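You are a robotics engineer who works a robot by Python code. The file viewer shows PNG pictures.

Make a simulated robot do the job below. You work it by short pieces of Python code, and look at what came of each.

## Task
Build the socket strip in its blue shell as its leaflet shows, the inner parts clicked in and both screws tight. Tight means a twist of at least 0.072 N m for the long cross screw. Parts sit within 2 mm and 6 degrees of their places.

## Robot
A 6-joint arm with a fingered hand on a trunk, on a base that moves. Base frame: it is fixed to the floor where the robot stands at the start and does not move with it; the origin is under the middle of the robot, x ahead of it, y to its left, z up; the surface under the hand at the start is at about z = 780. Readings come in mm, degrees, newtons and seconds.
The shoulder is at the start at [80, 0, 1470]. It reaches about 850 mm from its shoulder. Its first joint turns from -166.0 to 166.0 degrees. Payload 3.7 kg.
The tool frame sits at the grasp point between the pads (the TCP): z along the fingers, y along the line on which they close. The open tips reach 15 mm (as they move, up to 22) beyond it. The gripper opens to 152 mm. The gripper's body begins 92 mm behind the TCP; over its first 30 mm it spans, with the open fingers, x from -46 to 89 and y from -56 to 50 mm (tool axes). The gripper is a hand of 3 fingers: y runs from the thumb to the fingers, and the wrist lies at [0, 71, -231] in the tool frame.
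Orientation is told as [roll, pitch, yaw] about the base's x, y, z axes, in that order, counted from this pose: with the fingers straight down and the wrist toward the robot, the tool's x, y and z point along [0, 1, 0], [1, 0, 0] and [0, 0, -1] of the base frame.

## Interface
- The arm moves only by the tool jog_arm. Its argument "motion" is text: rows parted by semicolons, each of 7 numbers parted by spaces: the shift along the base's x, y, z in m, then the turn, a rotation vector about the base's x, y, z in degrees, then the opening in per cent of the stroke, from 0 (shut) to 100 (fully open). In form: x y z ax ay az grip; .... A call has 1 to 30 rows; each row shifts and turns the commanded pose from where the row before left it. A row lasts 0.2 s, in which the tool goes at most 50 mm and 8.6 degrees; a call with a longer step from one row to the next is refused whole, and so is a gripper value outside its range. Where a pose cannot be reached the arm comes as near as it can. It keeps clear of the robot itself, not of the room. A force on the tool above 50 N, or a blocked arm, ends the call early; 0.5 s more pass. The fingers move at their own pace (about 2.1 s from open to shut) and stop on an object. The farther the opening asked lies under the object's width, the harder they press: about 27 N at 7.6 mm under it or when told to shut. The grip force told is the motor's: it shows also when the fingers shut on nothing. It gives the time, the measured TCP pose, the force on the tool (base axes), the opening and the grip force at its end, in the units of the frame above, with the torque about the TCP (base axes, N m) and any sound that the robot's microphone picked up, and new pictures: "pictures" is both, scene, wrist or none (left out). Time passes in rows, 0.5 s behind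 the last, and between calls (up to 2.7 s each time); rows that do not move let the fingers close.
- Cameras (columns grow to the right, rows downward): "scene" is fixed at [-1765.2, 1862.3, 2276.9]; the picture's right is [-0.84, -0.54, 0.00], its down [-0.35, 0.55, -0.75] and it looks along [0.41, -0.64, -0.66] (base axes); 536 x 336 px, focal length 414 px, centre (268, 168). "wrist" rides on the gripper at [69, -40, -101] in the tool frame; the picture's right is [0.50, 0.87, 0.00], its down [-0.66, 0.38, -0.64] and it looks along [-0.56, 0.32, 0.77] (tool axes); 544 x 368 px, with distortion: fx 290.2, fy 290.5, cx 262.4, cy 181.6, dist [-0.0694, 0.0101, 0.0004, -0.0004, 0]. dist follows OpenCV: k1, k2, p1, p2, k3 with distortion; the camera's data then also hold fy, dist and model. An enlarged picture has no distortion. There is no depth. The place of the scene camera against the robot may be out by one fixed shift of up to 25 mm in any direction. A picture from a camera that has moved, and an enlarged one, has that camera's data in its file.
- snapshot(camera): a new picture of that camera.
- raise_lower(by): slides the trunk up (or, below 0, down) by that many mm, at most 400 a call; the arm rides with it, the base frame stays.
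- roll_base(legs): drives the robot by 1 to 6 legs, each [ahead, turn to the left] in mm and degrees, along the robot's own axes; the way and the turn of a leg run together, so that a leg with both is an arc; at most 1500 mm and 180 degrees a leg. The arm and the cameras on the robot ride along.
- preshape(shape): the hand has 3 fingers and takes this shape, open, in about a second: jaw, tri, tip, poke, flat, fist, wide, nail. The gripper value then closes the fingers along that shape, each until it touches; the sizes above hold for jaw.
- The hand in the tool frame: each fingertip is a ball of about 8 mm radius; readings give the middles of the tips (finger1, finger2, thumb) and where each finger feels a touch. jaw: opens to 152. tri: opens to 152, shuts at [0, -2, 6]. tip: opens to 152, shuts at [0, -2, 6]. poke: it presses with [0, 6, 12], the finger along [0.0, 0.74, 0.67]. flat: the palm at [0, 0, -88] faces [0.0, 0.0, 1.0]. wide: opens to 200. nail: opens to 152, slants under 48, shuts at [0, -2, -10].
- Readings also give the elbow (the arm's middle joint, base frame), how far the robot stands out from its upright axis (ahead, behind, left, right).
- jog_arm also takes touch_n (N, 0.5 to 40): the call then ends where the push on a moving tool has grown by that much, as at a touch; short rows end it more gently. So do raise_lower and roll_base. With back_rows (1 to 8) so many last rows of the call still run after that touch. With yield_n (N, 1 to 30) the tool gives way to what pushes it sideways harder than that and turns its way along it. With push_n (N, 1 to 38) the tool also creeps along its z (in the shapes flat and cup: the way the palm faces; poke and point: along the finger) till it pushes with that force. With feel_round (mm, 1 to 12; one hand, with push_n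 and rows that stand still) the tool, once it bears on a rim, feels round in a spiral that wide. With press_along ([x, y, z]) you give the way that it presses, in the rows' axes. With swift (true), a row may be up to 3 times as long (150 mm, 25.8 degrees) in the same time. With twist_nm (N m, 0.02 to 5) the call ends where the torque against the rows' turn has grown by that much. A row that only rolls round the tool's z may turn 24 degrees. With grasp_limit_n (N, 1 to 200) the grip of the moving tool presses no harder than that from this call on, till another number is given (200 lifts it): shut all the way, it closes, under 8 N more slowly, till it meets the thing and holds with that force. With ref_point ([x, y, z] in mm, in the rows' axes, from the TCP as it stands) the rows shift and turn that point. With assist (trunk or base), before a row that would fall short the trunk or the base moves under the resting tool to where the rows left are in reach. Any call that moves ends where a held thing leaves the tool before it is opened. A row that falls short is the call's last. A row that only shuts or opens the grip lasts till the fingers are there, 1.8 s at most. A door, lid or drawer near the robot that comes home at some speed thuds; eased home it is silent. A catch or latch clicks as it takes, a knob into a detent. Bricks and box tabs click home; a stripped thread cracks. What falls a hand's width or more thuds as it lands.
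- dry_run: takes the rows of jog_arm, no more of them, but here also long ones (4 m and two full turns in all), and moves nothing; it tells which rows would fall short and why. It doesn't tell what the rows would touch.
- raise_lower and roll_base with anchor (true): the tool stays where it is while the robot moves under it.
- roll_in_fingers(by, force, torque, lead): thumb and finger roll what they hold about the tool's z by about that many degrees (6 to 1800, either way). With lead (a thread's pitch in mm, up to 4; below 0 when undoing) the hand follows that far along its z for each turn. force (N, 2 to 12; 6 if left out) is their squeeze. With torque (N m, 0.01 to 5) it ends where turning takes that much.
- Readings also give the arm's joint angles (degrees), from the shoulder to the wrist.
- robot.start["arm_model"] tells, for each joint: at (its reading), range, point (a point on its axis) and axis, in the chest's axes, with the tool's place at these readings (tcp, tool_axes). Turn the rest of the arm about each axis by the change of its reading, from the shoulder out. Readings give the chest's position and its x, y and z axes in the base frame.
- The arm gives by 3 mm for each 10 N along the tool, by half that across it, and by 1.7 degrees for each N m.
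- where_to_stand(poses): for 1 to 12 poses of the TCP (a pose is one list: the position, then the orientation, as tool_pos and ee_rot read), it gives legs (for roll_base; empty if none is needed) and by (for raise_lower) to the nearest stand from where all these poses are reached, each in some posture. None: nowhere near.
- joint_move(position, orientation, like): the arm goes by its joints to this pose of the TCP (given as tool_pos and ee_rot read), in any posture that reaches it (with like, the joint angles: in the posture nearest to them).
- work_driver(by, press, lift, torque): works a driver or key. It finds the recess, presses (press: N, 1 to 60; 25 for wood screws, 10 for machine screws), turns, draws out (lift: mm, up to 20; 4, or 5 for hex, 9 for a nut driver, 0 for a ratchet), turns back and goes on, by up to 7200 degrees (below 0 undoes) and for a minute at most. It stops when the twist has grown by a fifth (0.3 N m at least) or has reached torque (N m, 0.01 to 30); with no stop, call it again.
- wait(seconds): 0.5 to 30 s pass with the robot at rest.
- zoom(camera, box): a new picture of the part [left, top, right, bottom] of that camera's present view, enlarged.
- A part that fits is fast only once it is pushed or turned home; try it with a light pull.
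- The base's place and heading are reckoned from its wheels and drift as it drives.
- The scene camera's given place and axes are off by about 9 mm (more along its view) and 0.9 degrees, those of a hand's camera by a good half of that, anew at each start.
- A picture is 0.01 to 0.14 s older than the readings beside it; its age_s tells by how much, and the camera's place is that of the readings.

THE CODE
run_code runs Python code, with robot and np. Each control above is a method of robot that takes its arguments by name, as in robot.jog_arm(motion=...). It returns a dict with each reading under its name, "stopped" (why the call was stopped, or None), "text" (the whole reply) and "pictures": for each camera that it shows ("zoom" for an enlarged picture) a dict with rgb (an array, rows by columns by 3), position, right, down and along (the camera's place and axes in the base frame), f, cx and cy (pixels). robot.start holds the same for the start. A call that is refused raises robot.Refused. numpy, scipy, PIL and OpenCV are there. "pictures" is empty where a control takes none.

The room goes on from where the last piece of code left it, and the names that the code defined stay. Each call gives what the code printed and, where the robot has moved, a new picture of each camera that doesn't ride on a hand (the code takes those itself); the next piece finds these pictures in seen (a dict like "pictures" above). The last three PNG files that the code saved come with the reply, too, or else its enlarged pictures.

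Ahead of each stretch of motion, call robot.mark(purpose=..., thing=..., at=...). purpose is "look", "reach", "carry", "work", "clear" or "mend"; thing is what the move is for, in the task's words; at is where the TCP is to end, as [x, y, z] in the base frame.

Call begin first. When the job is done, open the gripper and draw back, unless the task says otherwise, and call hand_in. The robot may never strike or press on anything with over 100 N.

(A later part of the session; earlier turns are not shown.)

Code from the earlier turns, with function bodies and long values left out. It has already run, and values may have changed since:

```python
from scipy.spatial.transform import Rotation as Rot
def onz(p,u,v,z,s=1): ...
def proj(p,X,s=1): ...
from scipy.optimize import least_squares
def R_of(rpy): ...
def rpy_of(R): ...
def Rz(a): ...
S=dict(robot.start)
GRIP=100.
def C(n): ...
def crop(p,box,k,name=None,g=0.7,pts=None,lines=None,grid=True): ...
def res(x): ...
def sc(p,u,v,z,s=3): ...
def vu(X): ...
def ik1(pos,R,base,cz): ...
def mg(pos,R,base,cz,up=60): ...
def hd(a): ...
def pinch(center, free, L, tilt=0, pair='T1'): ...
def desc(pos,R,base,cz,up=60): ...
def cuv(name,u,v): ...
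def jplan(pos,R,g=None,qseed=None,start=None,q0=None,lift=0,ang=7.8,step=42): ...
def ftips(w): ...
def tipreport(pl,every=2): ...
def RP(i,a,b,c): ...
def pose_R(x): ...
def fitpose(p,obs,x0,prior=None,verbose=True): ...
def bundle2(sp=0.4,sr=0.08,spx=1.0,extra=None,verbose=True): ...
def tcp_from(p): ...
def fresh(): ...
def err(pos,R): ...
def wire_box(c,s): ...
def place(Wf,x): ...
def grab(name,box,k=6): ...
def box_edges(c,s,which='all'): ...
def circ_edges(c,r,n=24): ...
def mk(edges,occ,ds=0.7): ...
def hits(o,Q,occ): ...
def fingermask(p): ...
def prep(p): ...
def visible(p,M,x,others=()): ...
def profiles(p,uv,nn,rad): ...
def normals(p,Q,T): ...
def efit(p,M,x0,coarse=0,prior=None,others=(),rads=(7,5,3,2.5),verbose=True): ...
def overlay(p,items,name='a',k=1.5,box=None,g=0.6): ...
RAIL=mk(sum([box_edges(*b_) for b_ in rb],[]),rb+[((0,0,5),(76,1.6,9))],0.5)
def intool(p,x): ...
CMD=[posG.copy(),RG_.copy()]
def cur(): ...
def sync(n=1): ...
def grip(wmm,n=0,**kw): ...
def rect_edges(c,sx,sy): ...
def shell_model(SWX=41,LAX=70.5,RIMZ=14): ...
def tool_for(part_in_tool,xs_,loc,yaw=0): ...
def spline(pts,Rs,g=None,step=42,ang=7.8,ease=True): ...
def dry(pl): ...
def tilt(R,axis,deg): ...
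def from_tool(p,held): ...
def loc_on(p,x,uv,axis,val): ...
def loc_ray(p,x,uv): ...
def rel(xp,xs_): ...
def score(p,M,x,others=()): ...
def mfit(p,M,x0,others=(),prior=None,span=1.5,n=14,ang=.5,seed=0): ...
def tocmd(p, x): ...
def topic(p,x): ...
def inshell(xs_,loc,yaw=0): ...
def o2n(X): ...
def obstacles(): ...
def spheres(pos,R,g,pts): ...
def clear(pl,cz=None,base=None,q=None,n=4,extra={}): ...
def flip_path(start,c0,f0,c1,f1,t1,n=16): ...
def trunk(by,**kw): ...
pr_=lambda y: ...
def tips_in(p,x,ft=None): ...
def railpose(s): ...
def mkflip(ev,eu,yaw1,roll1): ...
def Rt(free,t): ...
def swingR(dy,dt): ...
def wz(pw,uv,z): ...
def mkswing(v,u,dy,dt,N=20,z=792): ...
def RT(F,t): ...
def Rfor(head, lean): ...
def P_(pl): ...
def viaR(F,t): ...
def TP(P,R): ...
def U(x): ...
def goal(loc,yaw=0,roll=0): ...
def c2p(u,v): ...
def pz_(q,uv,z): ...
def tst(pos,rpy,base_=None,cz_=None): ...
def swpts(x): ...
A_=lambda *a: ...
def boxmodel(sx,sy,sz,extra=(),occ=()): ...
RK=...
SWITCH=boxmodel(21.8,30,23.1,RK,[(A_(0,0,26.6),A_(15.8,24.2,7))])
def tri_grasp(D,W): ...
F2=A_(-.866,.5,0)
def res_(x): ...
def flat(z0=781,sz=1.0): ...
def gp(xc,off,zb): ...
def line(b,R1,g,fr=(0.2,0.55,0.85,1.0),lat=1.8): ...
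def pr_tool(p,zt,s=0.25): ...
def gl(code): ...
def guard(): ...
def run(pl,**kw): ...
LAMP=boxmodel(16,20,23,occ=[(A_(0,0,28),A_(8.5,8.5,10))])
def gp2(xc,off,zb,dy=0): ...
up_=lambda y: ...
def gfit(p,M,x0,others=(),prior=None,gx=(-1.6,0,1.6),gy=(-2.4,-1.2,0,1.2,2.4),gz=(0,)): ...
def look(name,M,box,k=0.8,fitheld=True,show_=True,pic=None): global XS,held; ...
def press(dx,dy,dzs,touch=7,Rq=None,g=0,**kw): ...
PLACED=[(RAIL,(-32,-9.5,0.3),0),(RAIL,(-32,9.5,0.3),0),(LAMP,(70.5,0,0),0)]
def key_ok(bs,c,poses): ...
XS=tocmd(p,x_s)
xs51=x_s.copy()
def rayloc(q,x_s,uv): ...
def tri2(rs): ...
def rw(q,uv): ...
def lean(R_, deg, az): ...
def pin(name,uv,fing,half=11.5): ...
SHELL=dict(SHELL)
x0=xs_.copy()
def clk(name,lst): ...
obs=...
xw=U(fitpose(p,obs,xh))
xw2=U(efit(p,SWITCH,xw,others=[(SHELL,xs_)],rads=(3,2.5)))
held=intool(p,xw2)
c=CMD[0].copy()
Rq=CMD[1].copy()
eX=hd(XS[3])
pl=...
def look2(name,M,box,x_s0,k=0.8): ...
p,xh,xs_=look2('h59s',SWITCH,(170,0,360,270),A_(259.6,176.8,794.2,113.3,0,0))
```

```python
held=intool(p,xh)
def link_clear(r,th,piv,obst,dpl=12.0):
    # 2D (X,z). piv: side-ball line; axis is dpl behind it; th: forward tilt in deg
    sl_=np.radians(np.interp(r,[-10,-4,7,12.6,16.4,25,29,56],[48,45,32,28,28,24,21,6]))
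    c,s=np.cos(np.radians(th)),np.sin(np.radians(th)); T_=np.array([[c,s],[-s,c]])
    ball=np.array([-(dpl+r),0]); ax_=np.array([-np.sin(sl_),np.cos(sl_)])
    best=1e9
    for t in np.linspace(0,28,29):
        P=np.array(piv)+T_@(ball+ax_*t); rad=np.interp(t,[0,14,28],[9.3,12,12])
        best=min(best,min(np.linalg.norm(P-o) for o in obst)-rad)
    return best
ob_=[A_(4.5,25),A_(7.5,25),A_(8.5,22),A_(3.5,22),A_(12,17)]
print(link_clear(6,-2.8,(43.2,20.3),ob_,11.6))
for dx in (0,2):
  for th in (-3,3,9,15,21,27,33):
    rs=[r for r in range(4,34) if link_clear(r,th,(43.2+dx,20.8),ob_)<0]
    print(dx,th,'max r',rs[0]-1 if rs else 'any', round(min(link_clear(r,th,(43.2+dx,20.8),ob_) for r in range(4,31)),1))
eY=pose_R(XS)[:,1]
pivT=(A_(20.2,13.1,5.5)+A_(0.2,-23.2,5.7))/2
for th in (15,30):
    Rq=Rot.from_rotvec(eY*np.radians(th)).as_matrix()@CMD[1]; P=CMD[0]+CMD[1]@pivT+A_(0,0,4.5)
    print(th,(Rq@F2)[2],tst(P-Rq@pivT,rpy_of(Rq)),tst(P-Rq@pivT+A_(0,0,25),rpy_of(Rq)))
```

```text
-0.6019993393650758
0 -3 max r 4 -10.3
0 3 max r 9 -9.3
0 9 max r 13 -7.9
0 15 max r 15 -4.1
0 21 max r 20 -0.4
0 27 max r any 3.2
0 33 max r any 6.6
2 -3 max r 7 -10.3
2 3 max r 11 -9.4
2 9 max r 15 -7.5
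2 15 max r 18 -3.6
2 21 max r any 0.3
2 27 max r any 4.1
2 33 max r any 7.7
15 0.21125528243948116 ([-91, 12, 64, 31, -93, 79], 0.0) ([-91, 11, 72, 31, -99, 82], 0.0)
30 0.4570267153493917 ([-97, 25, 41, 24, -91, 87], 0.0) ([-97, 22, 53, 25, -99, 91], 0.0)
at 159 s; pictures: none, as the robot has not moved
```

```python
P0_=CMD[0]+CMD[1]@pivT; Ra=CMD[1].copy()
def tp_(th,dz,w_,dx=0):
    Rq=Rot.from_rotvec(eY*np.radians(th)).as_matrix()@Ra; return (P0_+A_(0,0,dz)+eX*dx-Rq@pivT,Rq,w_/1.52)
pl=P_([tp_(0,2.5,0,-0.4),tp_(0,4.4,0,-0.7),tp_(5,4.7,27,-0.7),tp_(11.5,4.7,27,-0.7),tp_(18.5,4.7,30.2,-0.7),tp_(24.5,4.7,33.5,-0.7),tp_(28,4.9,37,-0.7),tp_(28,6.5,42,-0.7),tp_(28,7.5,42,-0.7)])
dry(pl)
robot.mark(purpose='mend',thing='switch',at=[float(v) for v in pl[-1][0].round()])
r=run(pl)
p=grab('h60s',(170,40,360,290))
xs_=gfit(p,SHELL,A_(259.8,176.6,794.2,113.3,0,0),others=[(SWITCH,np.array(inshell(XS,(41,0,3),0)))],prior=lambda y: np.array([y[4]/0.15,y[5]/0.3]),gx=(-3,-1.5,0,1.5,3),gy=(-1.5,0,1.5))
xh=gfit(p,SWITCH,np.array(inshell(xs_,(41,0,3),0)),others=[(SHELL,xs_)],gx=(-1.5,0,1.5),gy=(0,),gz=(-1,0.5,2))
rel(xh,xs_); overlay(p,[(SWITCH,xh),(SHELL,xs_)],'a',0.8); print(tips_in(p,xs_,S['fingertips']))
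```

```text
every row is in reach
{'stopped': None, 'time_s': 160.9, 'tool_pos': [247.0, 207.6, 827.4], 'ee_rot': [-22.1, -12.6, -4.3], 'force': [0.6, 0.5, 0.5], 'ft_torque': [0.0, 0.0, 0.01], 'grip_width': 45.2, 'grip_force': 2.1, 'joint angles': [-96.4, 21.3, 0.0, 48.8, 25.0, -93.2, 87.1]}
   fingertips: [[26.7, 16.3, 5.1], [-24.8, 13.6, 5.7], [-0.5, -33.3, 5.9]]
   touch: [[33.5, 14.2, 12.1], -, [3.7, -31.9, 12.9]]
   joints allow a turn about the tool's z of: [80.0, -20.0]
  reading-cmd vuz [ 0.3 -2.8  0.2]
h60s (1528, 1175, 3) 15 tiles axes spread 0.0
scores [3.94, 3.85, 3.69, 3.58, 3.43, 2.85, 2.77, 2.73]
fit [259.52, 177.82, 794.82, 113.3, -0.09, -0.21] n 979 / 1126 rms 0.74 sd [0.02, 0.04, 0.03, 0.01, 0.09, 0.02]
scores [3.63, 2.98, 2.85, 2.33, 2.27, 2.12, 1.93, 1.73]
fit [243.19, 215.8, 799.22, 113.96, -1.33, 3.75] n 322 / 351 rms 0.76 sd [0.08, 0.15, 0.07, 0.16, 0.11, 0.24]
part in shell: xyz [41.35, -0.03, 4.25] rot xyz [-1.23, 3.96, 0.67]
[[ 44.7 -26.2  22.2]
 [  5.4   2.   40.1]
 [ 45.5  30.4  20.9]]
at 161 s; pictures: scene, a.png
```

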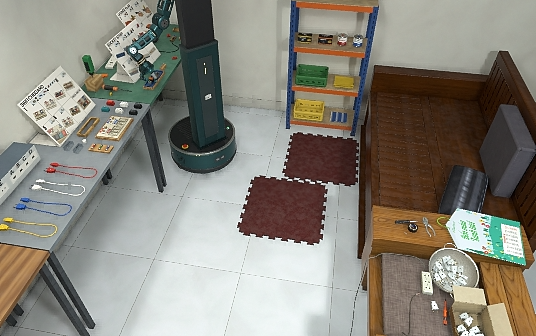

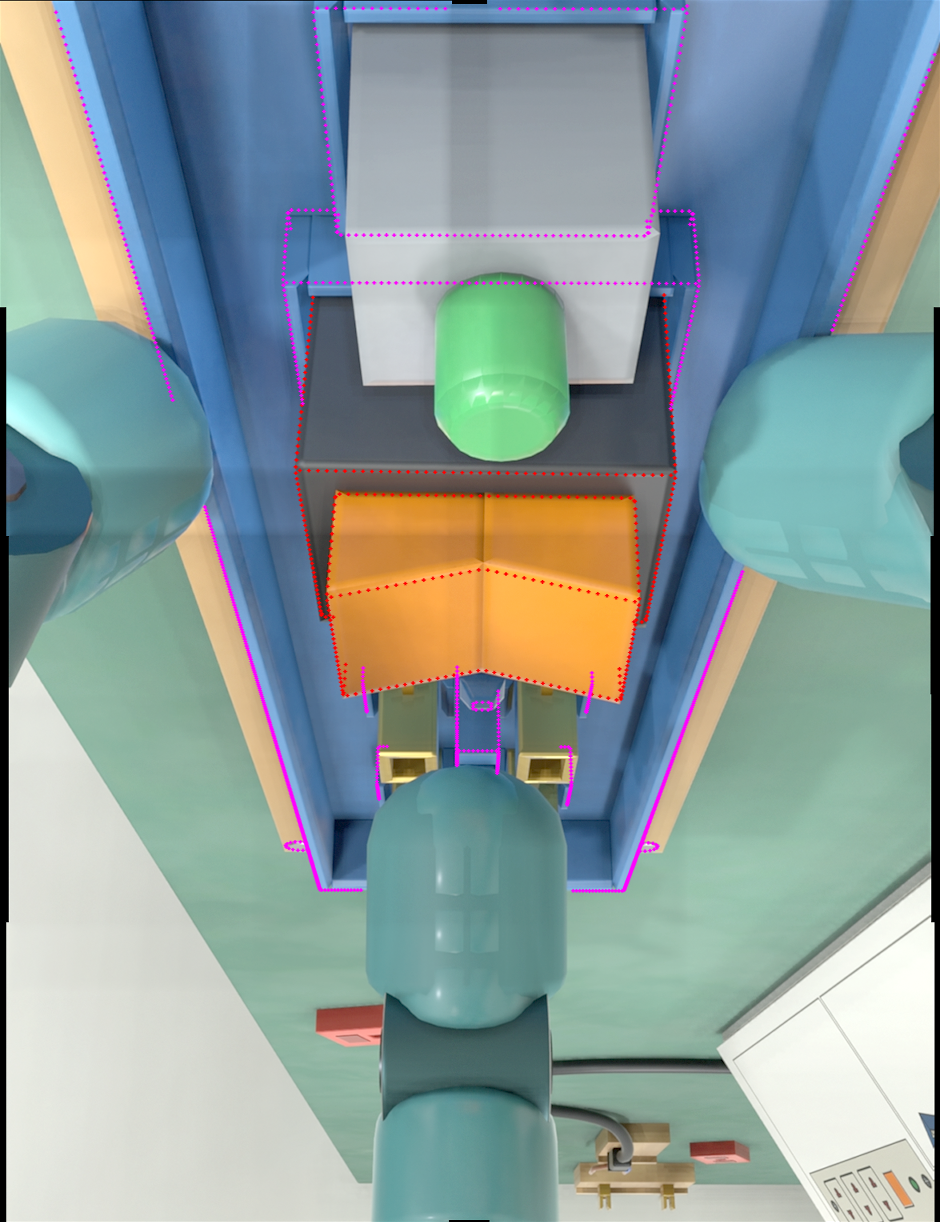

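```python
XS=tocmd(p,xs_); XS[4:]=0
Rq=CMD[1].copy(); rr=23.3
mid=A_(0.866*rr/2,(0.5*rr-rr)/2,6)
def at_(X,z): return XS[:3]+pose_R(XS)@A_(X,0,z)-Rq@mid
c=CMD[0].copy(); b=at_(42,37.5); print(b-c)
pl=P_([(c+(b-c)*A_(.1,.1,.3),Rq,GRIP),(c+(b-c)*A_(.6,.6,.75),Rq,GRIP),(b,Rq,30.6/1.52),(b,Rq,30.6/1.52)])
robot.mark(purpose='mend',thing='switch',at=[float(v) for v in b.round()])
r=run(pl)
p=grab('h61s',(170,40,360,290))
xs_=gfit(p,SHELL,topic(p,XS),others=[(SWITCH,np.array(inshell(topic(p,XS),(41,0,4),0)))],prior=lambda y: np.array([y[4]/0.15,y[5]/0.3]),gx=(-1.5,0,1.5),gy=(-1.5,0,1.5))
overlay(p,[(SHELL,xs_)],'a',0.6); print(tips_in(p,xs_,S['fingertips']))
```

```text
[ 0.8  1.1 14.6]
{'stopped': None, 'time_s': 162.2, 'tool_pos': [246.5, 208.8, 842.9], 'ee_rot': [-22.0, -12.5, -4.3], 'force': [-0.2, 0.5, 0.3], 'ft_torque': [0.0, -0.01, -0.03], 'grip_width': 34.3, 'grip_force': 1.1, 'joint angles': [-96.3, 19.7, 0.0, 55.0, 25.2, -97.4, 88.9]}
   fingertips: [[20.6, 12.0, 5.3], [-19.5, 12.4, 5.2], [-0.2, -23.7, 6.1]]
   joints allow a turn about the tool's z of: [80.0, -30.0]
  reading-cmd vuz [-0.9 -2.2  1.1]
h61s (1528, 1175, 3) 15 tiles axes spread 0.0
scores [3.76, 3.58, 3.45, 1.69, 1.67, 1.64, 1.64, 1.62]
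fit [260.49, 177.15, 794.11, 113.41, -0.16, -0.21] n 935 / 1065 rms 0.72 sd [0.03, 0.06, 0.04, 0.01, 0.09, 0.03]
[[ 42.8 -20.2  38.1]
 [ 11.3  -0.5  53.1]
 [ 42.4  21.1  37.5]]
at 162 s; pictures: scene, a.png
```

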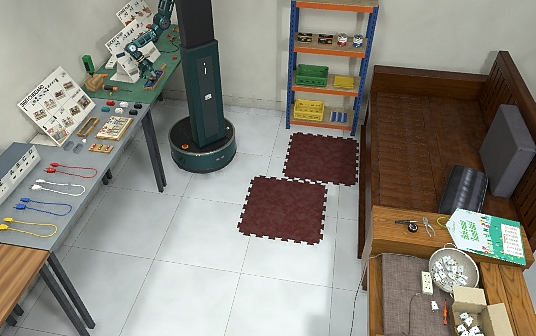

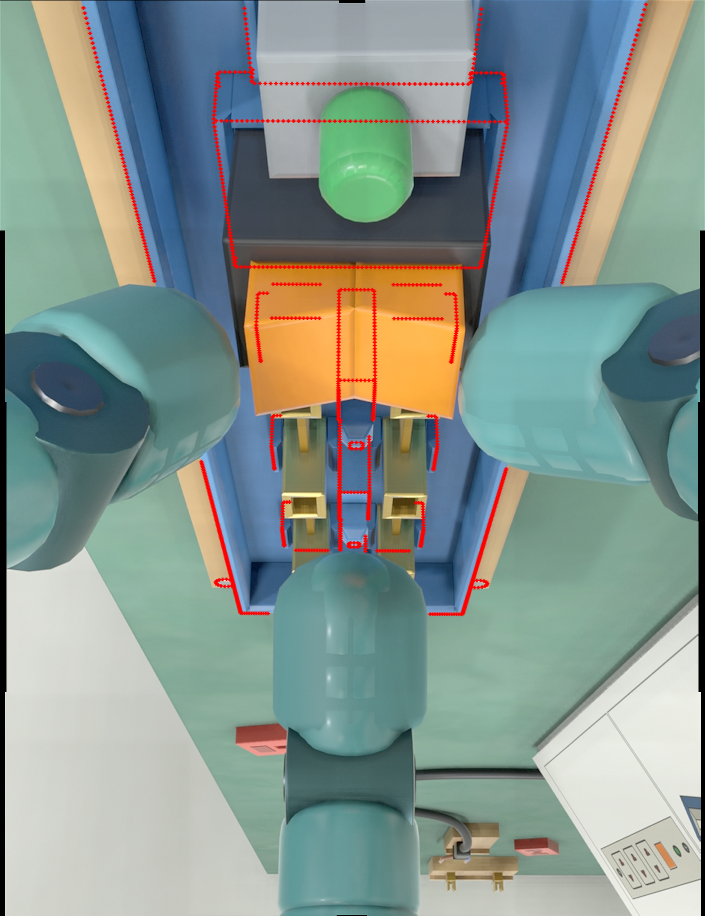

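```python
c=CMD[0].copy()+Rz(XS[3])@A_(-1.2,-0.3,0)
pl=P_([(c+A_(0,0,-dz),Rq,GRIP) for dz in (2.5,5,7,8.5,10,11.5,13)])
robot.mark(purpose='work',thing='switch',at=[float(v) for v in pl[-3][0].round()])
r=run(pl,touch_n=12)
p=grab('h62s',(170,40,360,290))
x0=A_(260,177,794.3,113.3,0,0)
xs_=gfit(p,SHELL,x0,others=[(SWITCH,np.array(inshell(x0,(41,0,3),0)))],prior=lambda y: np.array([y[4]/0.15,y[5]/0.3]),gx=(-3,-1.5,0,1.5,3),gy=(-1.5,0,1.5))
xh=gfit(p,SWITCH,np.array(inshell(xs_,(41,0,2),0)),others=[(SHELL,xs_),(LAMP,np.array(inshell(xs_,(70.2,0,1.7),0)))],gx=(-1,0,1),gy=(0,),gz=(-1.5,0,1.5))
rel(xh,xs_); overlay(p,[(SWITCH,xh),(SHELL,xs_)],'a',0.8); print(tips_in(p,xs_,S['fingertips']))
```

```text
{'stopped': "stopped in row 7: the force on the tool changed by as much as was asked; the commanded pose now lies on the row's line, as far along as the tool got", 'time_s': 164.2, 'tool_pos': [248.3, 209.9, 833.5], 'ee_rot': [-22.0, -12.5, -4.3], 'force': [-0.3, -0.6, 0.5], 'ft_torque': [-0.04, 0.04, 0.03], 'grip_width': 29.6, 'grip_force': 0.0, 'joint angles': [-96.2, 20.6, 0.0, 51.8, 25.1, -95.3, 87.9]}
   fingertips: [[22.5, 12.9, 6.7], [-20.2, 11.7, 6.1], [0.2, -23.6, 6.8]]
   touch: [-, -, [4.1, -18.7, 9.4]]
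   joints allow a turn about the tool's z of: [80.0, -30.0]
   stopped in row 7: the force on the tool changed by as much as was asked; the commanded pose now lies on the row's line, as far along as the tool got
  reading-cmd vuz [ 0.9 -0.6  4.7]
h62s (1528, 1175, 3) 15 tiles axes spread 0.0
scores [2.9, 2.87, 2.77, 2.75, 2.74, 2.7, 2.61, 2.59]
fit [258.59, 177.57, 793.38, 113.59, -0.04, 0.57] n 756 / 972 rms 0.79 sd [0.03, 0.06, 0.04, 0.01, 0.1, 0.03]
scores [1.33, 1.24, 1.13, 0.99, 0.9, 0.9, 0.88, 0.84]
fit [244.01, 212.15, 795.05, 116.24, -0.19, 5.17] n 186 / 353 rms 0.86 sd [0.16, 0.33, 0.16, 0.28, 0.23, 0.4]
part in shell: xyz [37.51, -0.48, 2.05] rot xyz [-0.18, 4.6, 2.64]
[[ 42.1 -23.5  30.2]
 [  9.4  -0.8  45.8]
 [ 41.4  19.3  30.5]]
at 164 s; pictures: scene, a.png
```

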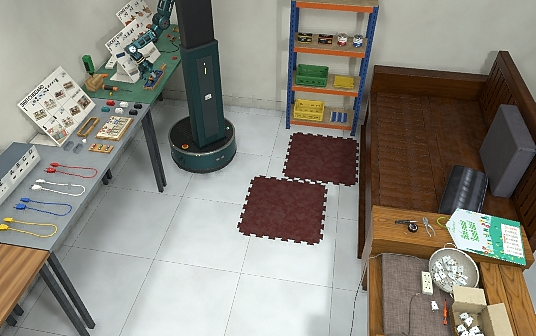

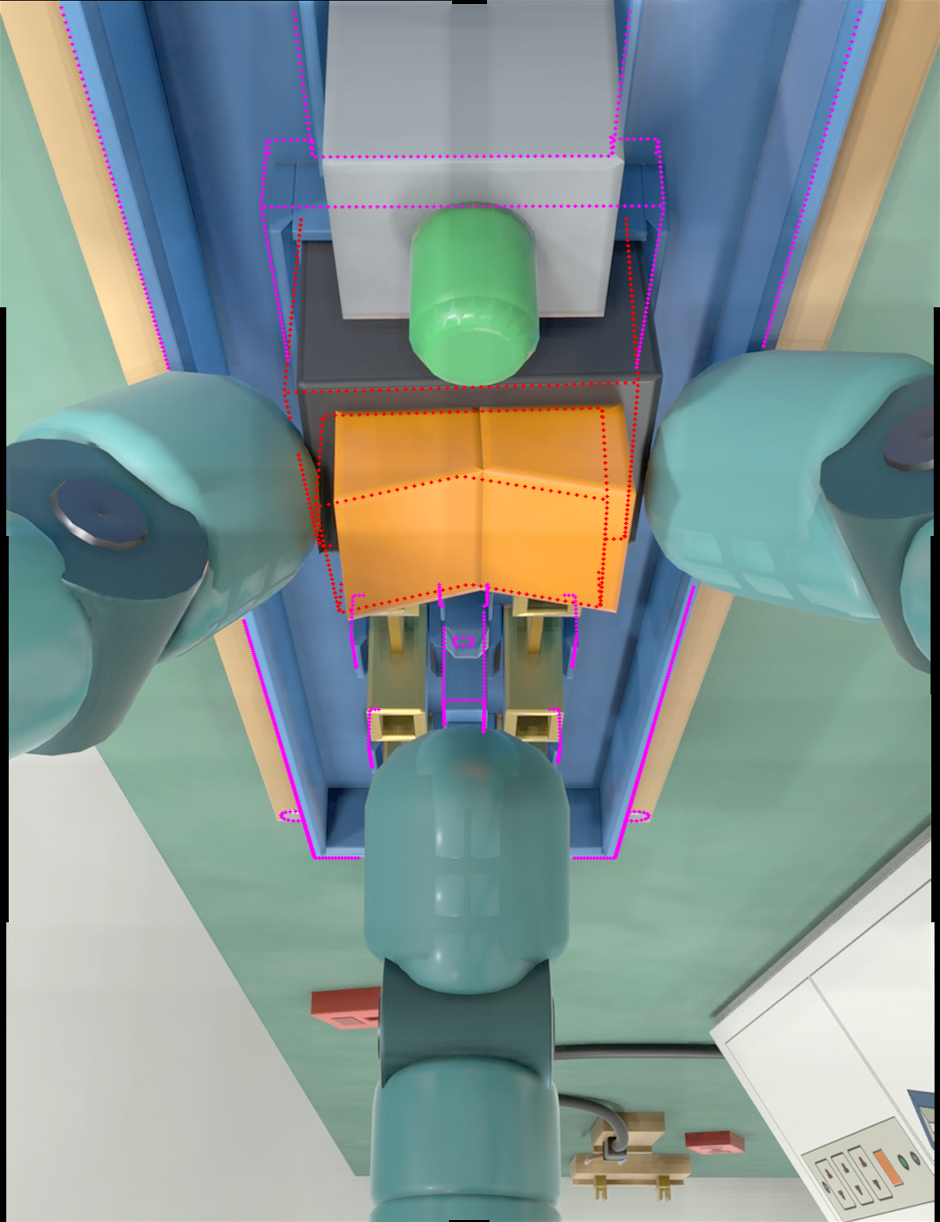

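```python
crop(p,(310,170,870,830),1.9,'a',g=0.55)
```

```text
at 164 s; pictures: a.png
```

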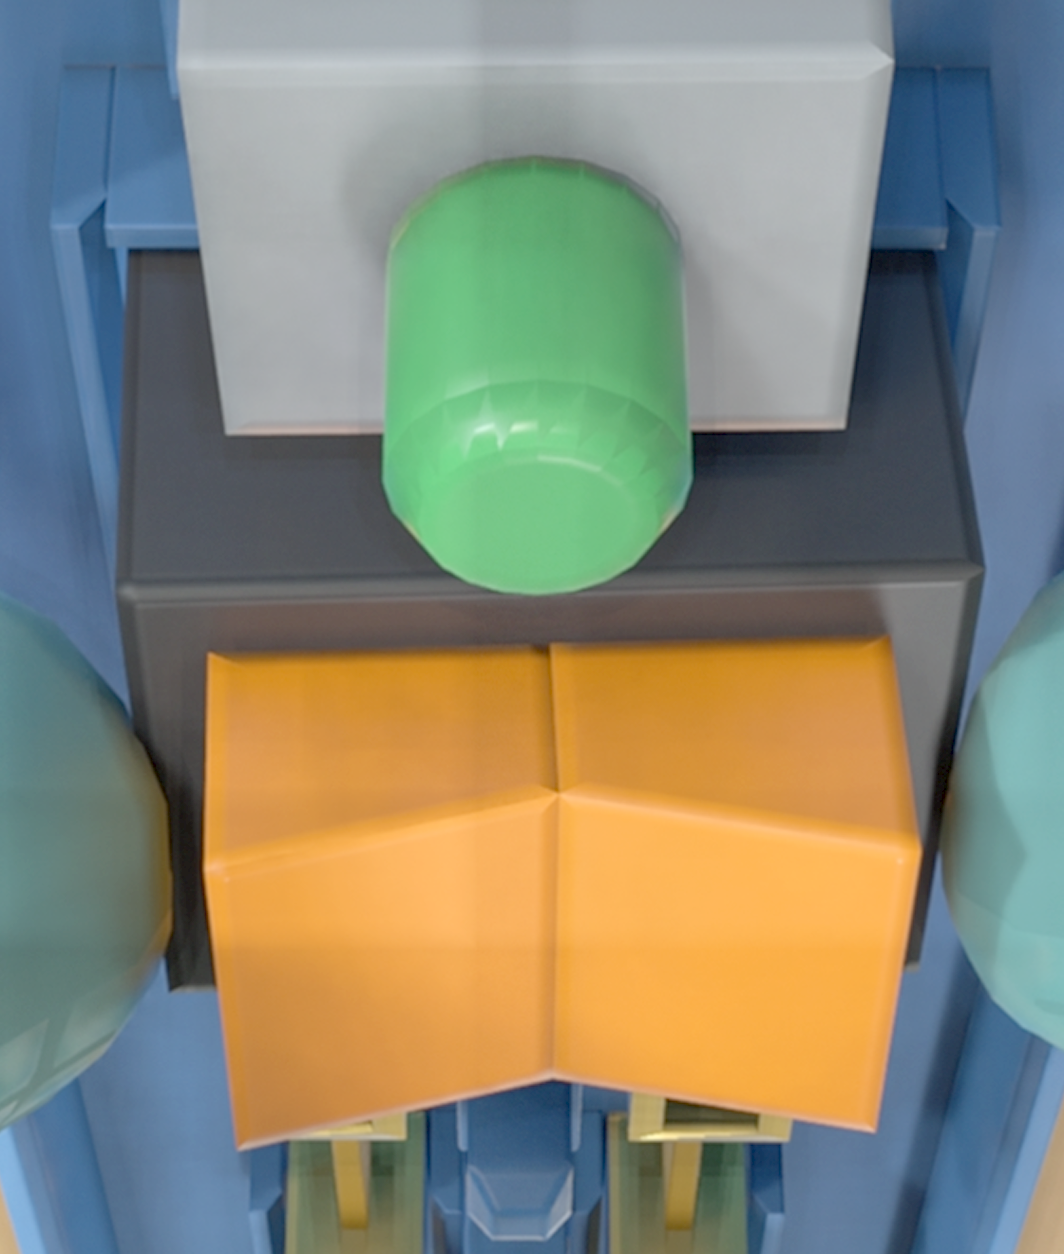

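```python
obs=clk('a',[((54.5,17.5,8),(52,226)),((54.5,-17.5,8),(1002,228)),((54.5,17.5,0),(65,66)),((54.5,-17.5,0),(990,68)),((78,10,23.9),(177,60)),((78,-10.2,23.9),(895,58)),((62,10,23.9),(226,435)),((62,-10.2,23.9),(846,430))])+[(A_(-102,28,13.2),A_(315,858)/0.8),(A_(-102,-28,13.2),A_(617,858)/0.8)]
xs_=U(fitpose(p,obs,xs_))
xs_=U(efit(p,SHELL,xs_,others=[(SWITCH,np.array(inshell(xs_,(41,0,3),0))),(LAMP,np.array(inshell(xs_,(70.2,0,1.7),0)))],rads=(4,3,2.5)))
obs=clk('a',[((10.9,15,23.1),(117,587)),((10.9,-15,23.1),(984,570)),((7.9,12.1,33.1),(203,868)),((7.9,-12.1,33.1),(921,848)),((7.9,0,30.2),(559,793)),((-7.9,12.1,33.1),(237,1150)),((-7.9,-12.1,33.1),(878,1133)),((-10.9,15,23.1),(168,991)),((-10.9,-15,23.1),(918,966)),((7.9,12.1,23.1),(208,654)),((7.9,-12.1,23.1),(889,638)),((-7.9,0,30.2),(554,1078))])
xh=U(fitpose(p,obs,xh)); rel(xh,xs_)
Rm=pose_R(xs_).T
for c_ in ((10.9,15,0),(10.9,-15,0),(-10.9,15,0),(-10.9,-15,0)): print(c_,(Rm@(xh[:3]+pose_R(xh)@A_(*c_)-xs_[:3])).round(2))
overlay(p,[(SWITCH,xh),(SHELL,xs_)],'b',0.8); print(tips_in(p,xs_,S['fingertips']))
```

```text
pose [259.6, 176.61, 794.29, 113.42, 0.03, -0.2] rms 1.24 max 2.5
fit [259.3, 176.82, 794.48, 113.3, 0.17, -0.27] n 861 / 910 rms 0.65 sd [0.03, 0.07, 0.04, 0.01, 0.12, 0.03]
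pose [243.28, 214.06, 797.47, 113.34, 2.09, 8.01] rms 1.16 max 3.1
part in shell: xyz [40.55, -0.01, 2.8] rot xyz [1.92, 8.28, 0.02]
(10.9, 15, 0) [51.4 15.   1.7]
(10.9, -15, 0) [ 51.3 -15.    0.7]
(-10.9, 15, 0) [29.8 15.   4.9]
(-10.9, -15, 0) [ 29.7 -15.    3.9]
[[ 43.7 -22.8  28.5]
 [ 11.1  -0.2  44.5]
 [ 42.7  20.   28.7]]
at 164 s; pictures: b.png
```

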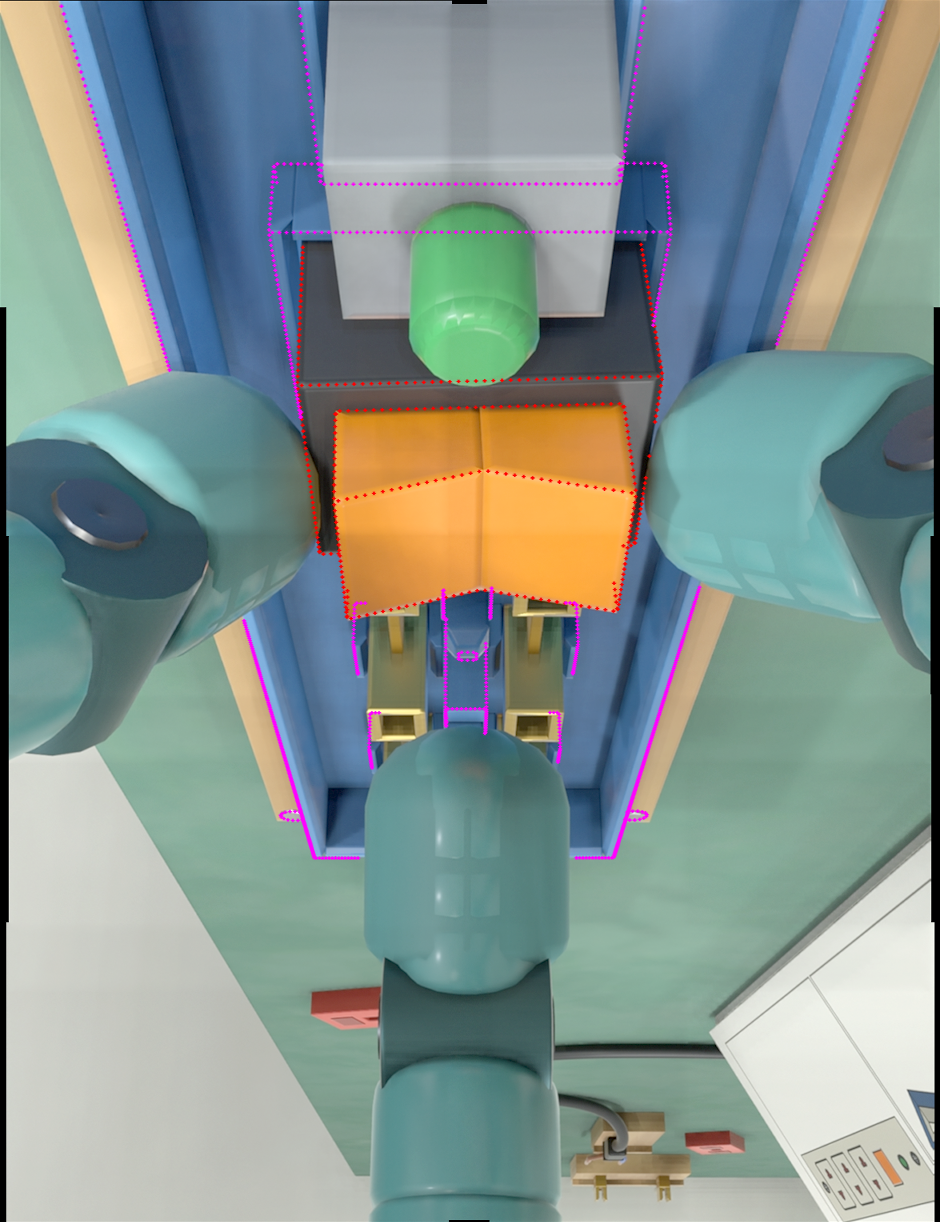

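```python
crop(C('h2'),(1300,905,1400,975),11,'a',g=0.5)
crop(C('h44s'),(450,130,800,260),3.2,'b',g=0.5)
crop(C('h53s'),(320,280,800,400),2.4,'c',g=0.4)
```

```text
at 164 s; pictures: a.png, b.png, c.png
```

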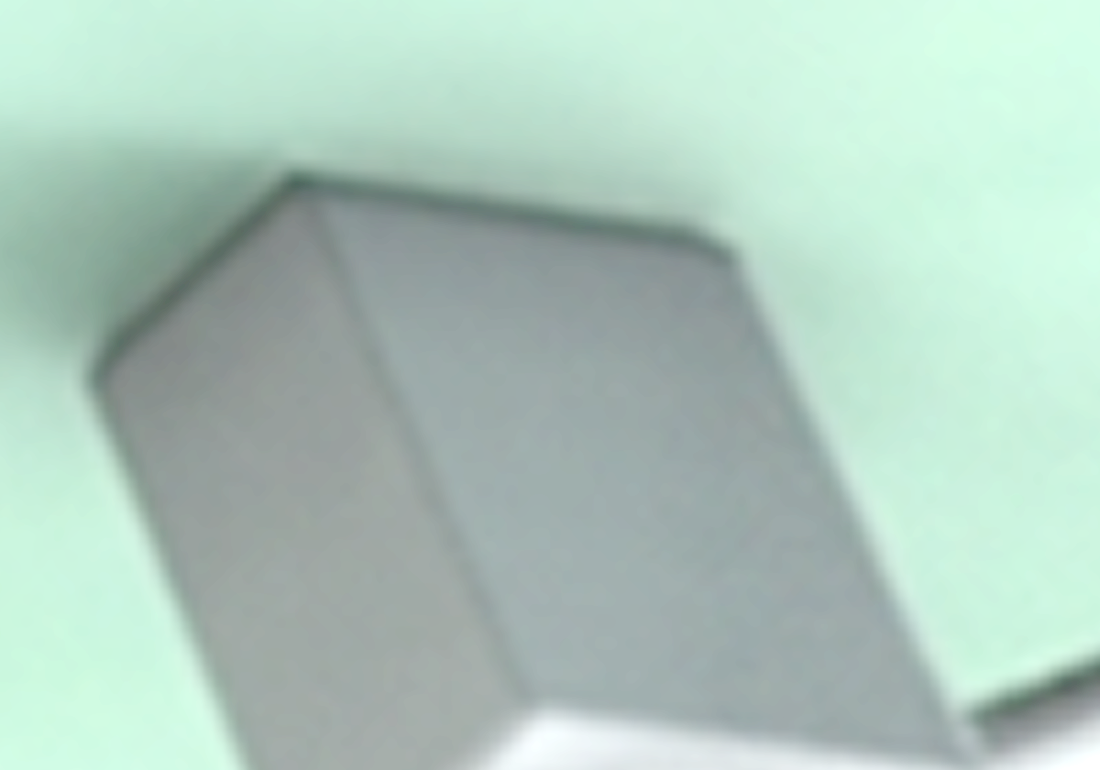

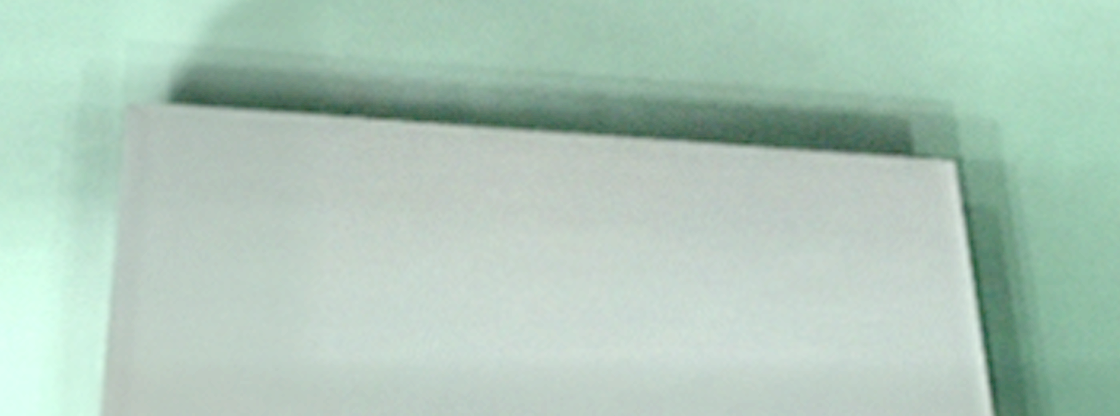

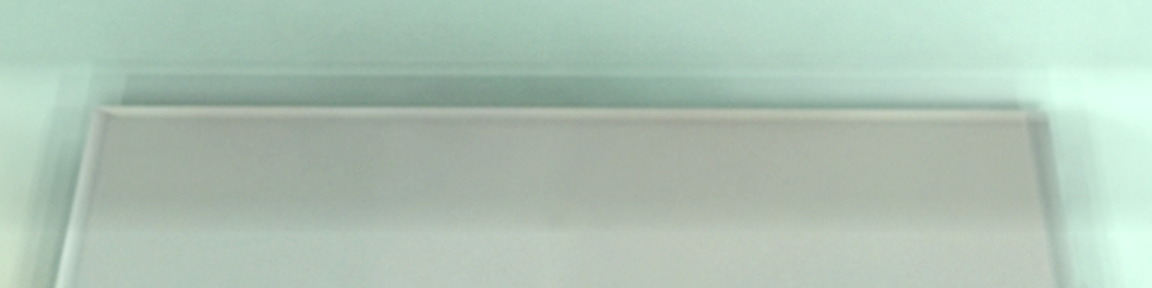

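```python
crop(C('h51s'),(440,610,790,880),3.4,'a',g=0.55)
crop(C('h52s'),(410,310,820,720),2.6,'b',g=0.45)
```

```text
at 164 s; pictures: a.png, b.png
```

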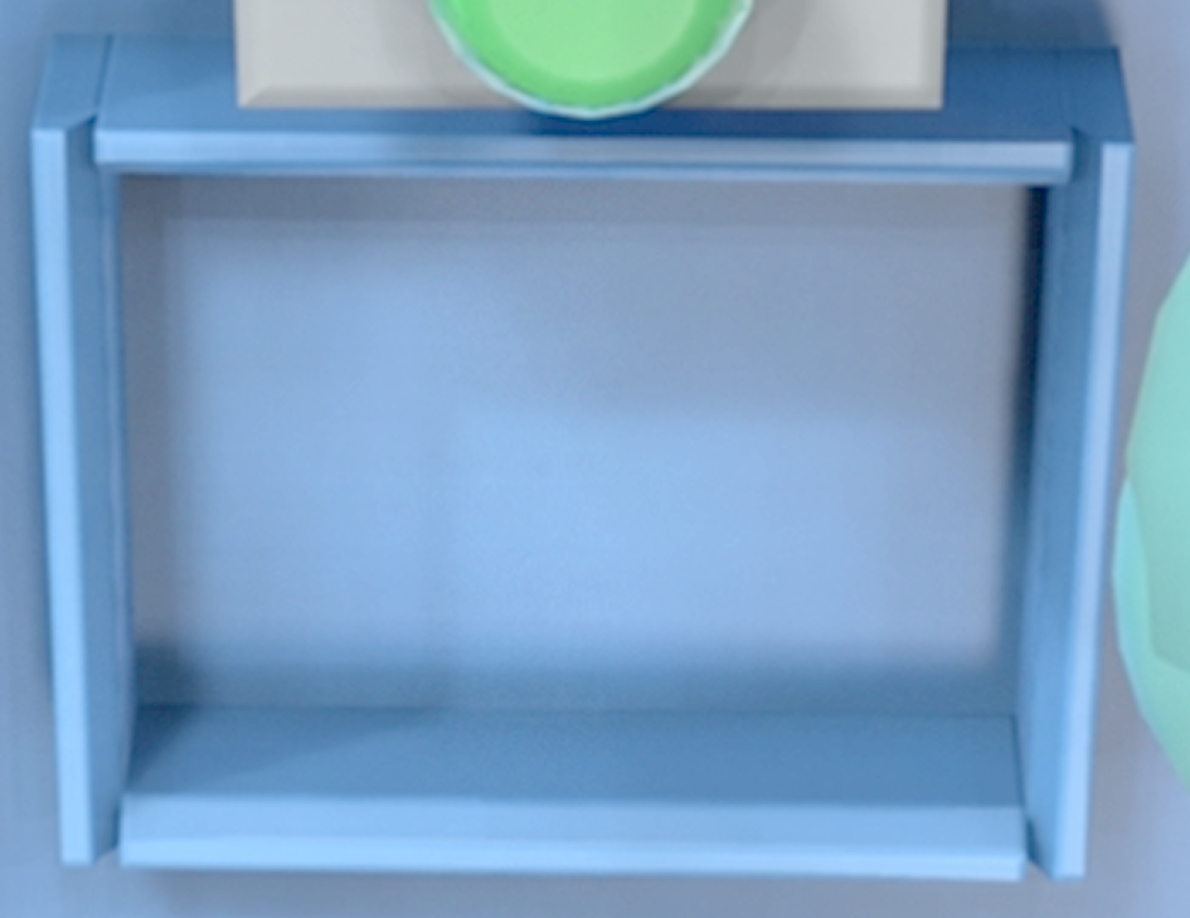

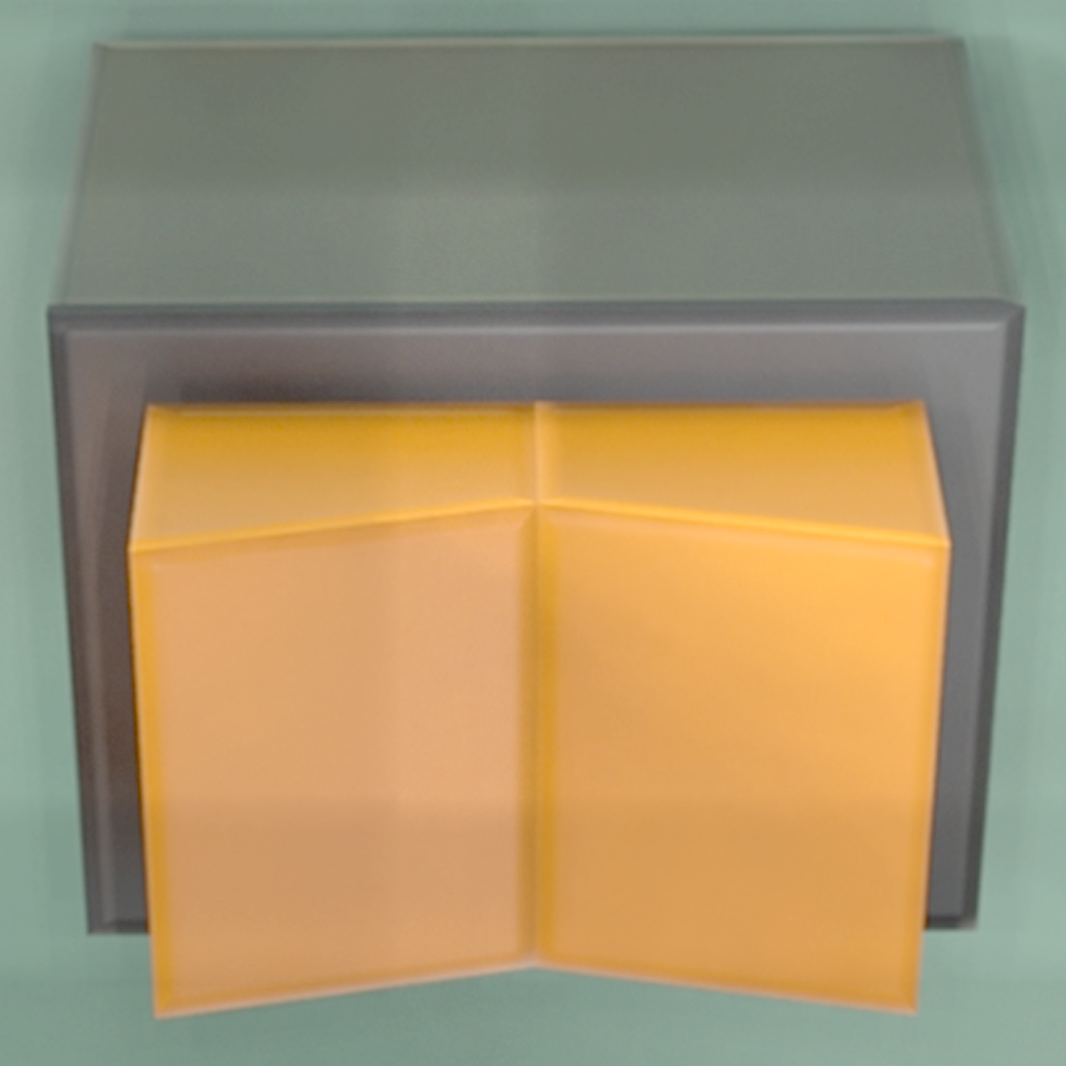

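```python
qb=C('h51s')
def at_z(uv,z,q=qb,x_=xs51,nm='a'):
    o,d=rayloc(q,x_,cuv(nm,*uv)); return (o+d*(z-o[2])/d[2]).round(2)
for nm,uv,z in [('outer top +X,+Y',(33,129),8),('outer top +X,-Y',(1134,143),8),('outer top -X,+Y',(62,865),8),('outer top -X,-Y',(1086,878),8),('+X wall top outer',(97,129),8),('+X wall top inner',(97,160),8),('-X wall top outer',(121,866),8),('-X wall top inner',(121,840),8),('-X floor +Y',(140,704),0),('-X floor -Y',(1016,717),0),('outer floor',(52,35),0)]:
    print(nm,at_z(uv,z))
for z in (5,5.5,6,6.5): print(z,'chamfer foot -X',at_z((125,795),z),at_z((1022,806),z),' +X foot',at_z((600,178),z),'side foot',at_z((95,117),z))
q=C('h52s')
cl=[((1,1,0),(93,42)),((1,-1,0),(966,39)),((1,1,1),(48,308)),((1,-1,1),(1026,303)),((-1,1,1),(87,934)),((-1,-1,1),(978,930))]
def res_(x): return np.concatenate([proj(q,A_(x[0],x[1],x[5])+Rz(x[2])@(np.array(l)*[x[3],15,x[4]]))[0]-np.array(cuv('b',*uv)) for l,uv in cl])
s=least_squares(res_,[334,-84,62,11,23,782]); print(s.x.round(2),s.cost)
```

```text
outer top +X,+Y [54.4 17.3  8. ]
outer top +X,-Y [ 54.4 -17.4   8. ]
outer top -X,+Y [27.6 17.4  8. ]
outer top -X,-Y [ 27.7 -17.5   8. ]
+X wall top outer [54.4 15.3  8. ]
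+X wall top inner [53.4 15.3  8. ]
-X wall top outer [27.6 15.3  8. ]
-X wall top inner [28.6 15.3  8. ]
-X floor +Y [29.5 15.2  0. ]
-X floor -Y [ 29.4 -15.5   0. ]
outer floor [54.2 17.4  0. ]
5 chamfer foot -X [28.7 15.4  5. ] [ 28.7 -15.5   5. ]  +X foot [51.6 -0.6  5. ] side foot [53.5 15.6  5. ]
5.5 chamfer foot -X [28.9 15.3  5.5] [ 29.  -15.4   5.5]  +X foot [51.9 -0.6  5.5] side foot [53.8 15.6  5.5]
6 chamfer foot -X [29.2 15.3  6. ] [ 29.3 -15.4   6. ]  +X foot [52.1 -0.6  6. ] side foot [54.  15.5  6. ]
6.5 chamfer foot -X [29.5 15.2  6.5] [ 29.6 -15.3   6.5]  +X foot [52.3 -0.6  6.5] side foot [54.2 15.5  6.5]
[334.3 -83.9  62.   11.1  22.1 783.7] 0.976926903710348
at 164 s; pictures: none, as the robot has not moved
```

```python
SWITCH=boxmodel(22,30,23.1,RK,[(A_(0,0,26.6),A_(15.8,24.2,7))])
c=CMD[0].copy(); Rq=CMD[1].copy(); Rs_=Rz(XS[3])
pl=P_([(c+Rs_@A_(*d),Rq,GRIP) for d in ((-0.5,0.3,3.5),(-3.5,0.8,6),(-6.3,1,5))])
robot.mark(purpose='mend',thing='switch',at=[float(v) for v in pl[-1][0].round()])
r=run(pl)
pl=P_([(c+Rs_@A_(*d),Rq,GRIP) for d in ((-6.5,1,3),(-6.8,1,1.2),(-7.6,1,-0.3),(-8.4,1,-1.8),(-9.1,1,-3.2),(-9.5,1,-4.6),(-9.6,1,-6),(-9.6,1,-7.3))])
r=run(pl,touch_n=14)
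p=grab('h63s',(170,40,360,290))
crop(p,(0,0,p['rgb'].shape[1],p['rgb'].shape[0]),0.8,'a',g=0.55)
```

```text
{'stopped': None, 'time_s': 165.2, 'tool_pos': [248.6, 203.6, 839.3], 'ee_rot': [-21.8, -12.4, -4.3], 'force': [0.9, 1.0, 0.4], 'ft_torque': [0.05, 0.0, 0.05], 'grip_width': 30.7, 'grip_force': 0.0, 'joint angles': [-95.9, 18.7, 0.0, 56.1, 25.1, -97.6, 88.6]}
   fingertips: [[21.2, 12.5, 7.1], [-20.2, 11.7, 6.1], [0.1, -22.5, 6.1]]
   touch: [[17.1, 6.2, 5.0], -, -]
   joints allow a turn about the tool's z of: [80.0, -30.0]
  reading-cmd vuz [0.  0.5 0.2]
{'stopped': "stopped in row 8: the force on the tool changed by as much as was asked; the commanded pose now lies on the row's line, as far along as the tool got", 'time_s': 167.5, 'tool_pos': [250.4, 199.9, 832.0], 'ee_rot': [-21.8, -12.4, -4.4], 'force': [0.3, 0.7, 5.3], 'ft_torque': [0.04, -0.08, -0.01], 'grip_width': 29.2, 'grip_force': 0.0, 'joint angles': [-95.4, 18.9, 0.0, 54.1, 24.8, -96.0, 87.5]}
   fingertips: [[20.2, 11.5, 5.5], [-20.2, 11.7, 6.1], [0.0, -24.0, 7.5]]
   touch: [[18.7, 5.8, 11.4], -, [5.7, -18.8, 9.6]]
   joints allow a turn about the tool's z of: [80.0, -30.0]
   heard: snap
   stopped in row 8: the force on the tool changed by as much as was asked; the commanded pose now lies on the row's line, as far along as the tool got
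  reading-cmd vuz [ 0.2 -0.3  5.2]
h63s (1528, 1175, 3) 15 tiles axes spread 0.0
at 168 s; pictures: scene, a.png
```

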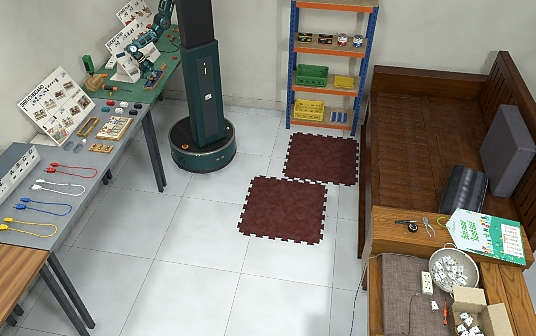

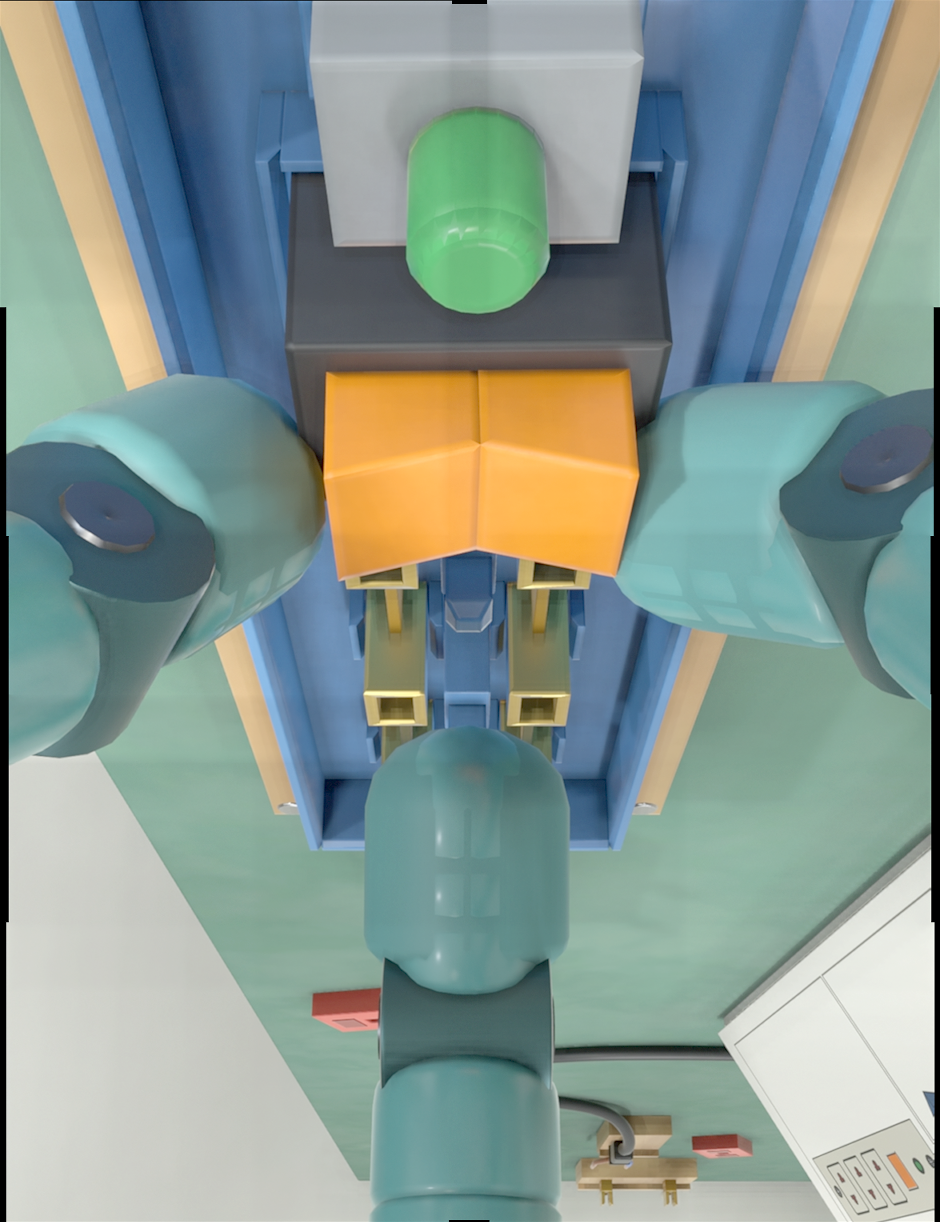

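```python
pl_=lambda lst:[(A_(*a),A_(*b_)/0.8) for a,b_ in lst]
obs=pl_([((54.4,17.4,8),(255,162)),((54.4,-17.4,8),(688,161)),((54.4,17.4,0),(261,92)),((54.4,-17.4,0),(682,91)),((-102,28,13.2),(311,850)),((-102,-28,13.2),(620,850))])
xs_=U(fitpose(p,obs,xs_))
oth=[(SWITCH,np.array(inshell(xs_,(41,0,1),0))),(LAMP,np.array(inshell(xs_,(70.2,0,1.7),0)))]
xs_=U(efit(p,SHELL,xs_,others=oth,rads=(4,3,2.5)))
obs=pl_([((11,15,23.1),(285,346)),((11,-15,23.1),(673,343)),((7.9,12.1,33.1),(324,479)),((7.9,-12.1,33.1),(638,474)),((7.9,0,30.2),(480,443)),((-7.9,12.1,33.1),(338,580)),((-7.9,-12.1,33.1),(617,576)),((7.9,12.1,23.1),(326,372)),((7.9,-12.1,23.1),(629,369)),((-7.9,0,30.2),(477,549))])
xh=U(fitpose(p,obs,np.array(inshell(xs_,(41,0,1),0)))); rel(xh,xs_)
obs=pl_([((8,10,23),(310,56)),((8,-10,23),(644,53)),((-8,10,23),(333,246)),((-8,-10,23),(619,243))])
xl=U(fitpose(p,obs,np.array(inshell(xs_,(70.2,0,1),0)),prior=lambda y: np.array([y[4]/0.2,y[5]/0.2]))); rel(xl,xs_)
```

```text
pose [259.79, 177.5, 794.42, 113.39, -0.01, -0.42] rms 0.81 max 1.5
fit [259.83, 177.31, 794.28, 113.35, -0.36, -0.29] n 857 / 884 rms 0.72 sd [0.03, 0.06, 0.04, 0.01, 0.11, 0.03]
pose [243.77, 214.66, 795.42, 113.04, 0.98, -0.7] rms 0.84 max 1.8
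part in shell: xyz [40.66, -0.06, 0.93] rot xyz [1.34, -0.41, -0.32]
pose [231.95, 242.11, 796.0, 113.83, 0.06, -0.32] rms 0.92 max 1.6
part in shell: xyz [70.55, -0.1, 1.36] rot xyz [0.42, -0.03, 0.48]
at 168 s; pictures: none, as the robot has not moved
```

```python
XS=A_(260.0,177.0,794.3,113.33,0,0)
PLACED=[(RAIL,(-32,-9.5,0.3),0),(RAIL,(-32,9.5,0.3),0),(LAMP,(70.3,0,1.3),0),(SWITCH,(41,0,0.9),0)]
q=C('h52s')
a,b,c_=[onz(q,u_/0.8,v_/0.8,789.3) for u_,v_ in ((747,703),(913,752),(820,578))]
print(a,b,np.linalg.norm(b-a),np.degrees(np.arctan2(*(b-a)[1::-1])),np.degrees(np.arctan2(*(c_-a)[1::-1])))
ey=(c_-a)/np.linalg.norm(c_-a); s1=(a+b)/2+ey*17.95; print(s1,vu(s1), onz(q,898/.8,625/.8,789.3))
```

```text
[ 343.1 -142.1  789.3] [ 360.4 -161.1  789.3] 25.667425648612987 -47.79146139230287 43.41735366075011
[ 364.8 -139.3  789.3] [ 284.7 -267.3  789.3] [ 364.9 -139.3  789.3]
at 168 s; pictures: none, as the robot has not moved
```

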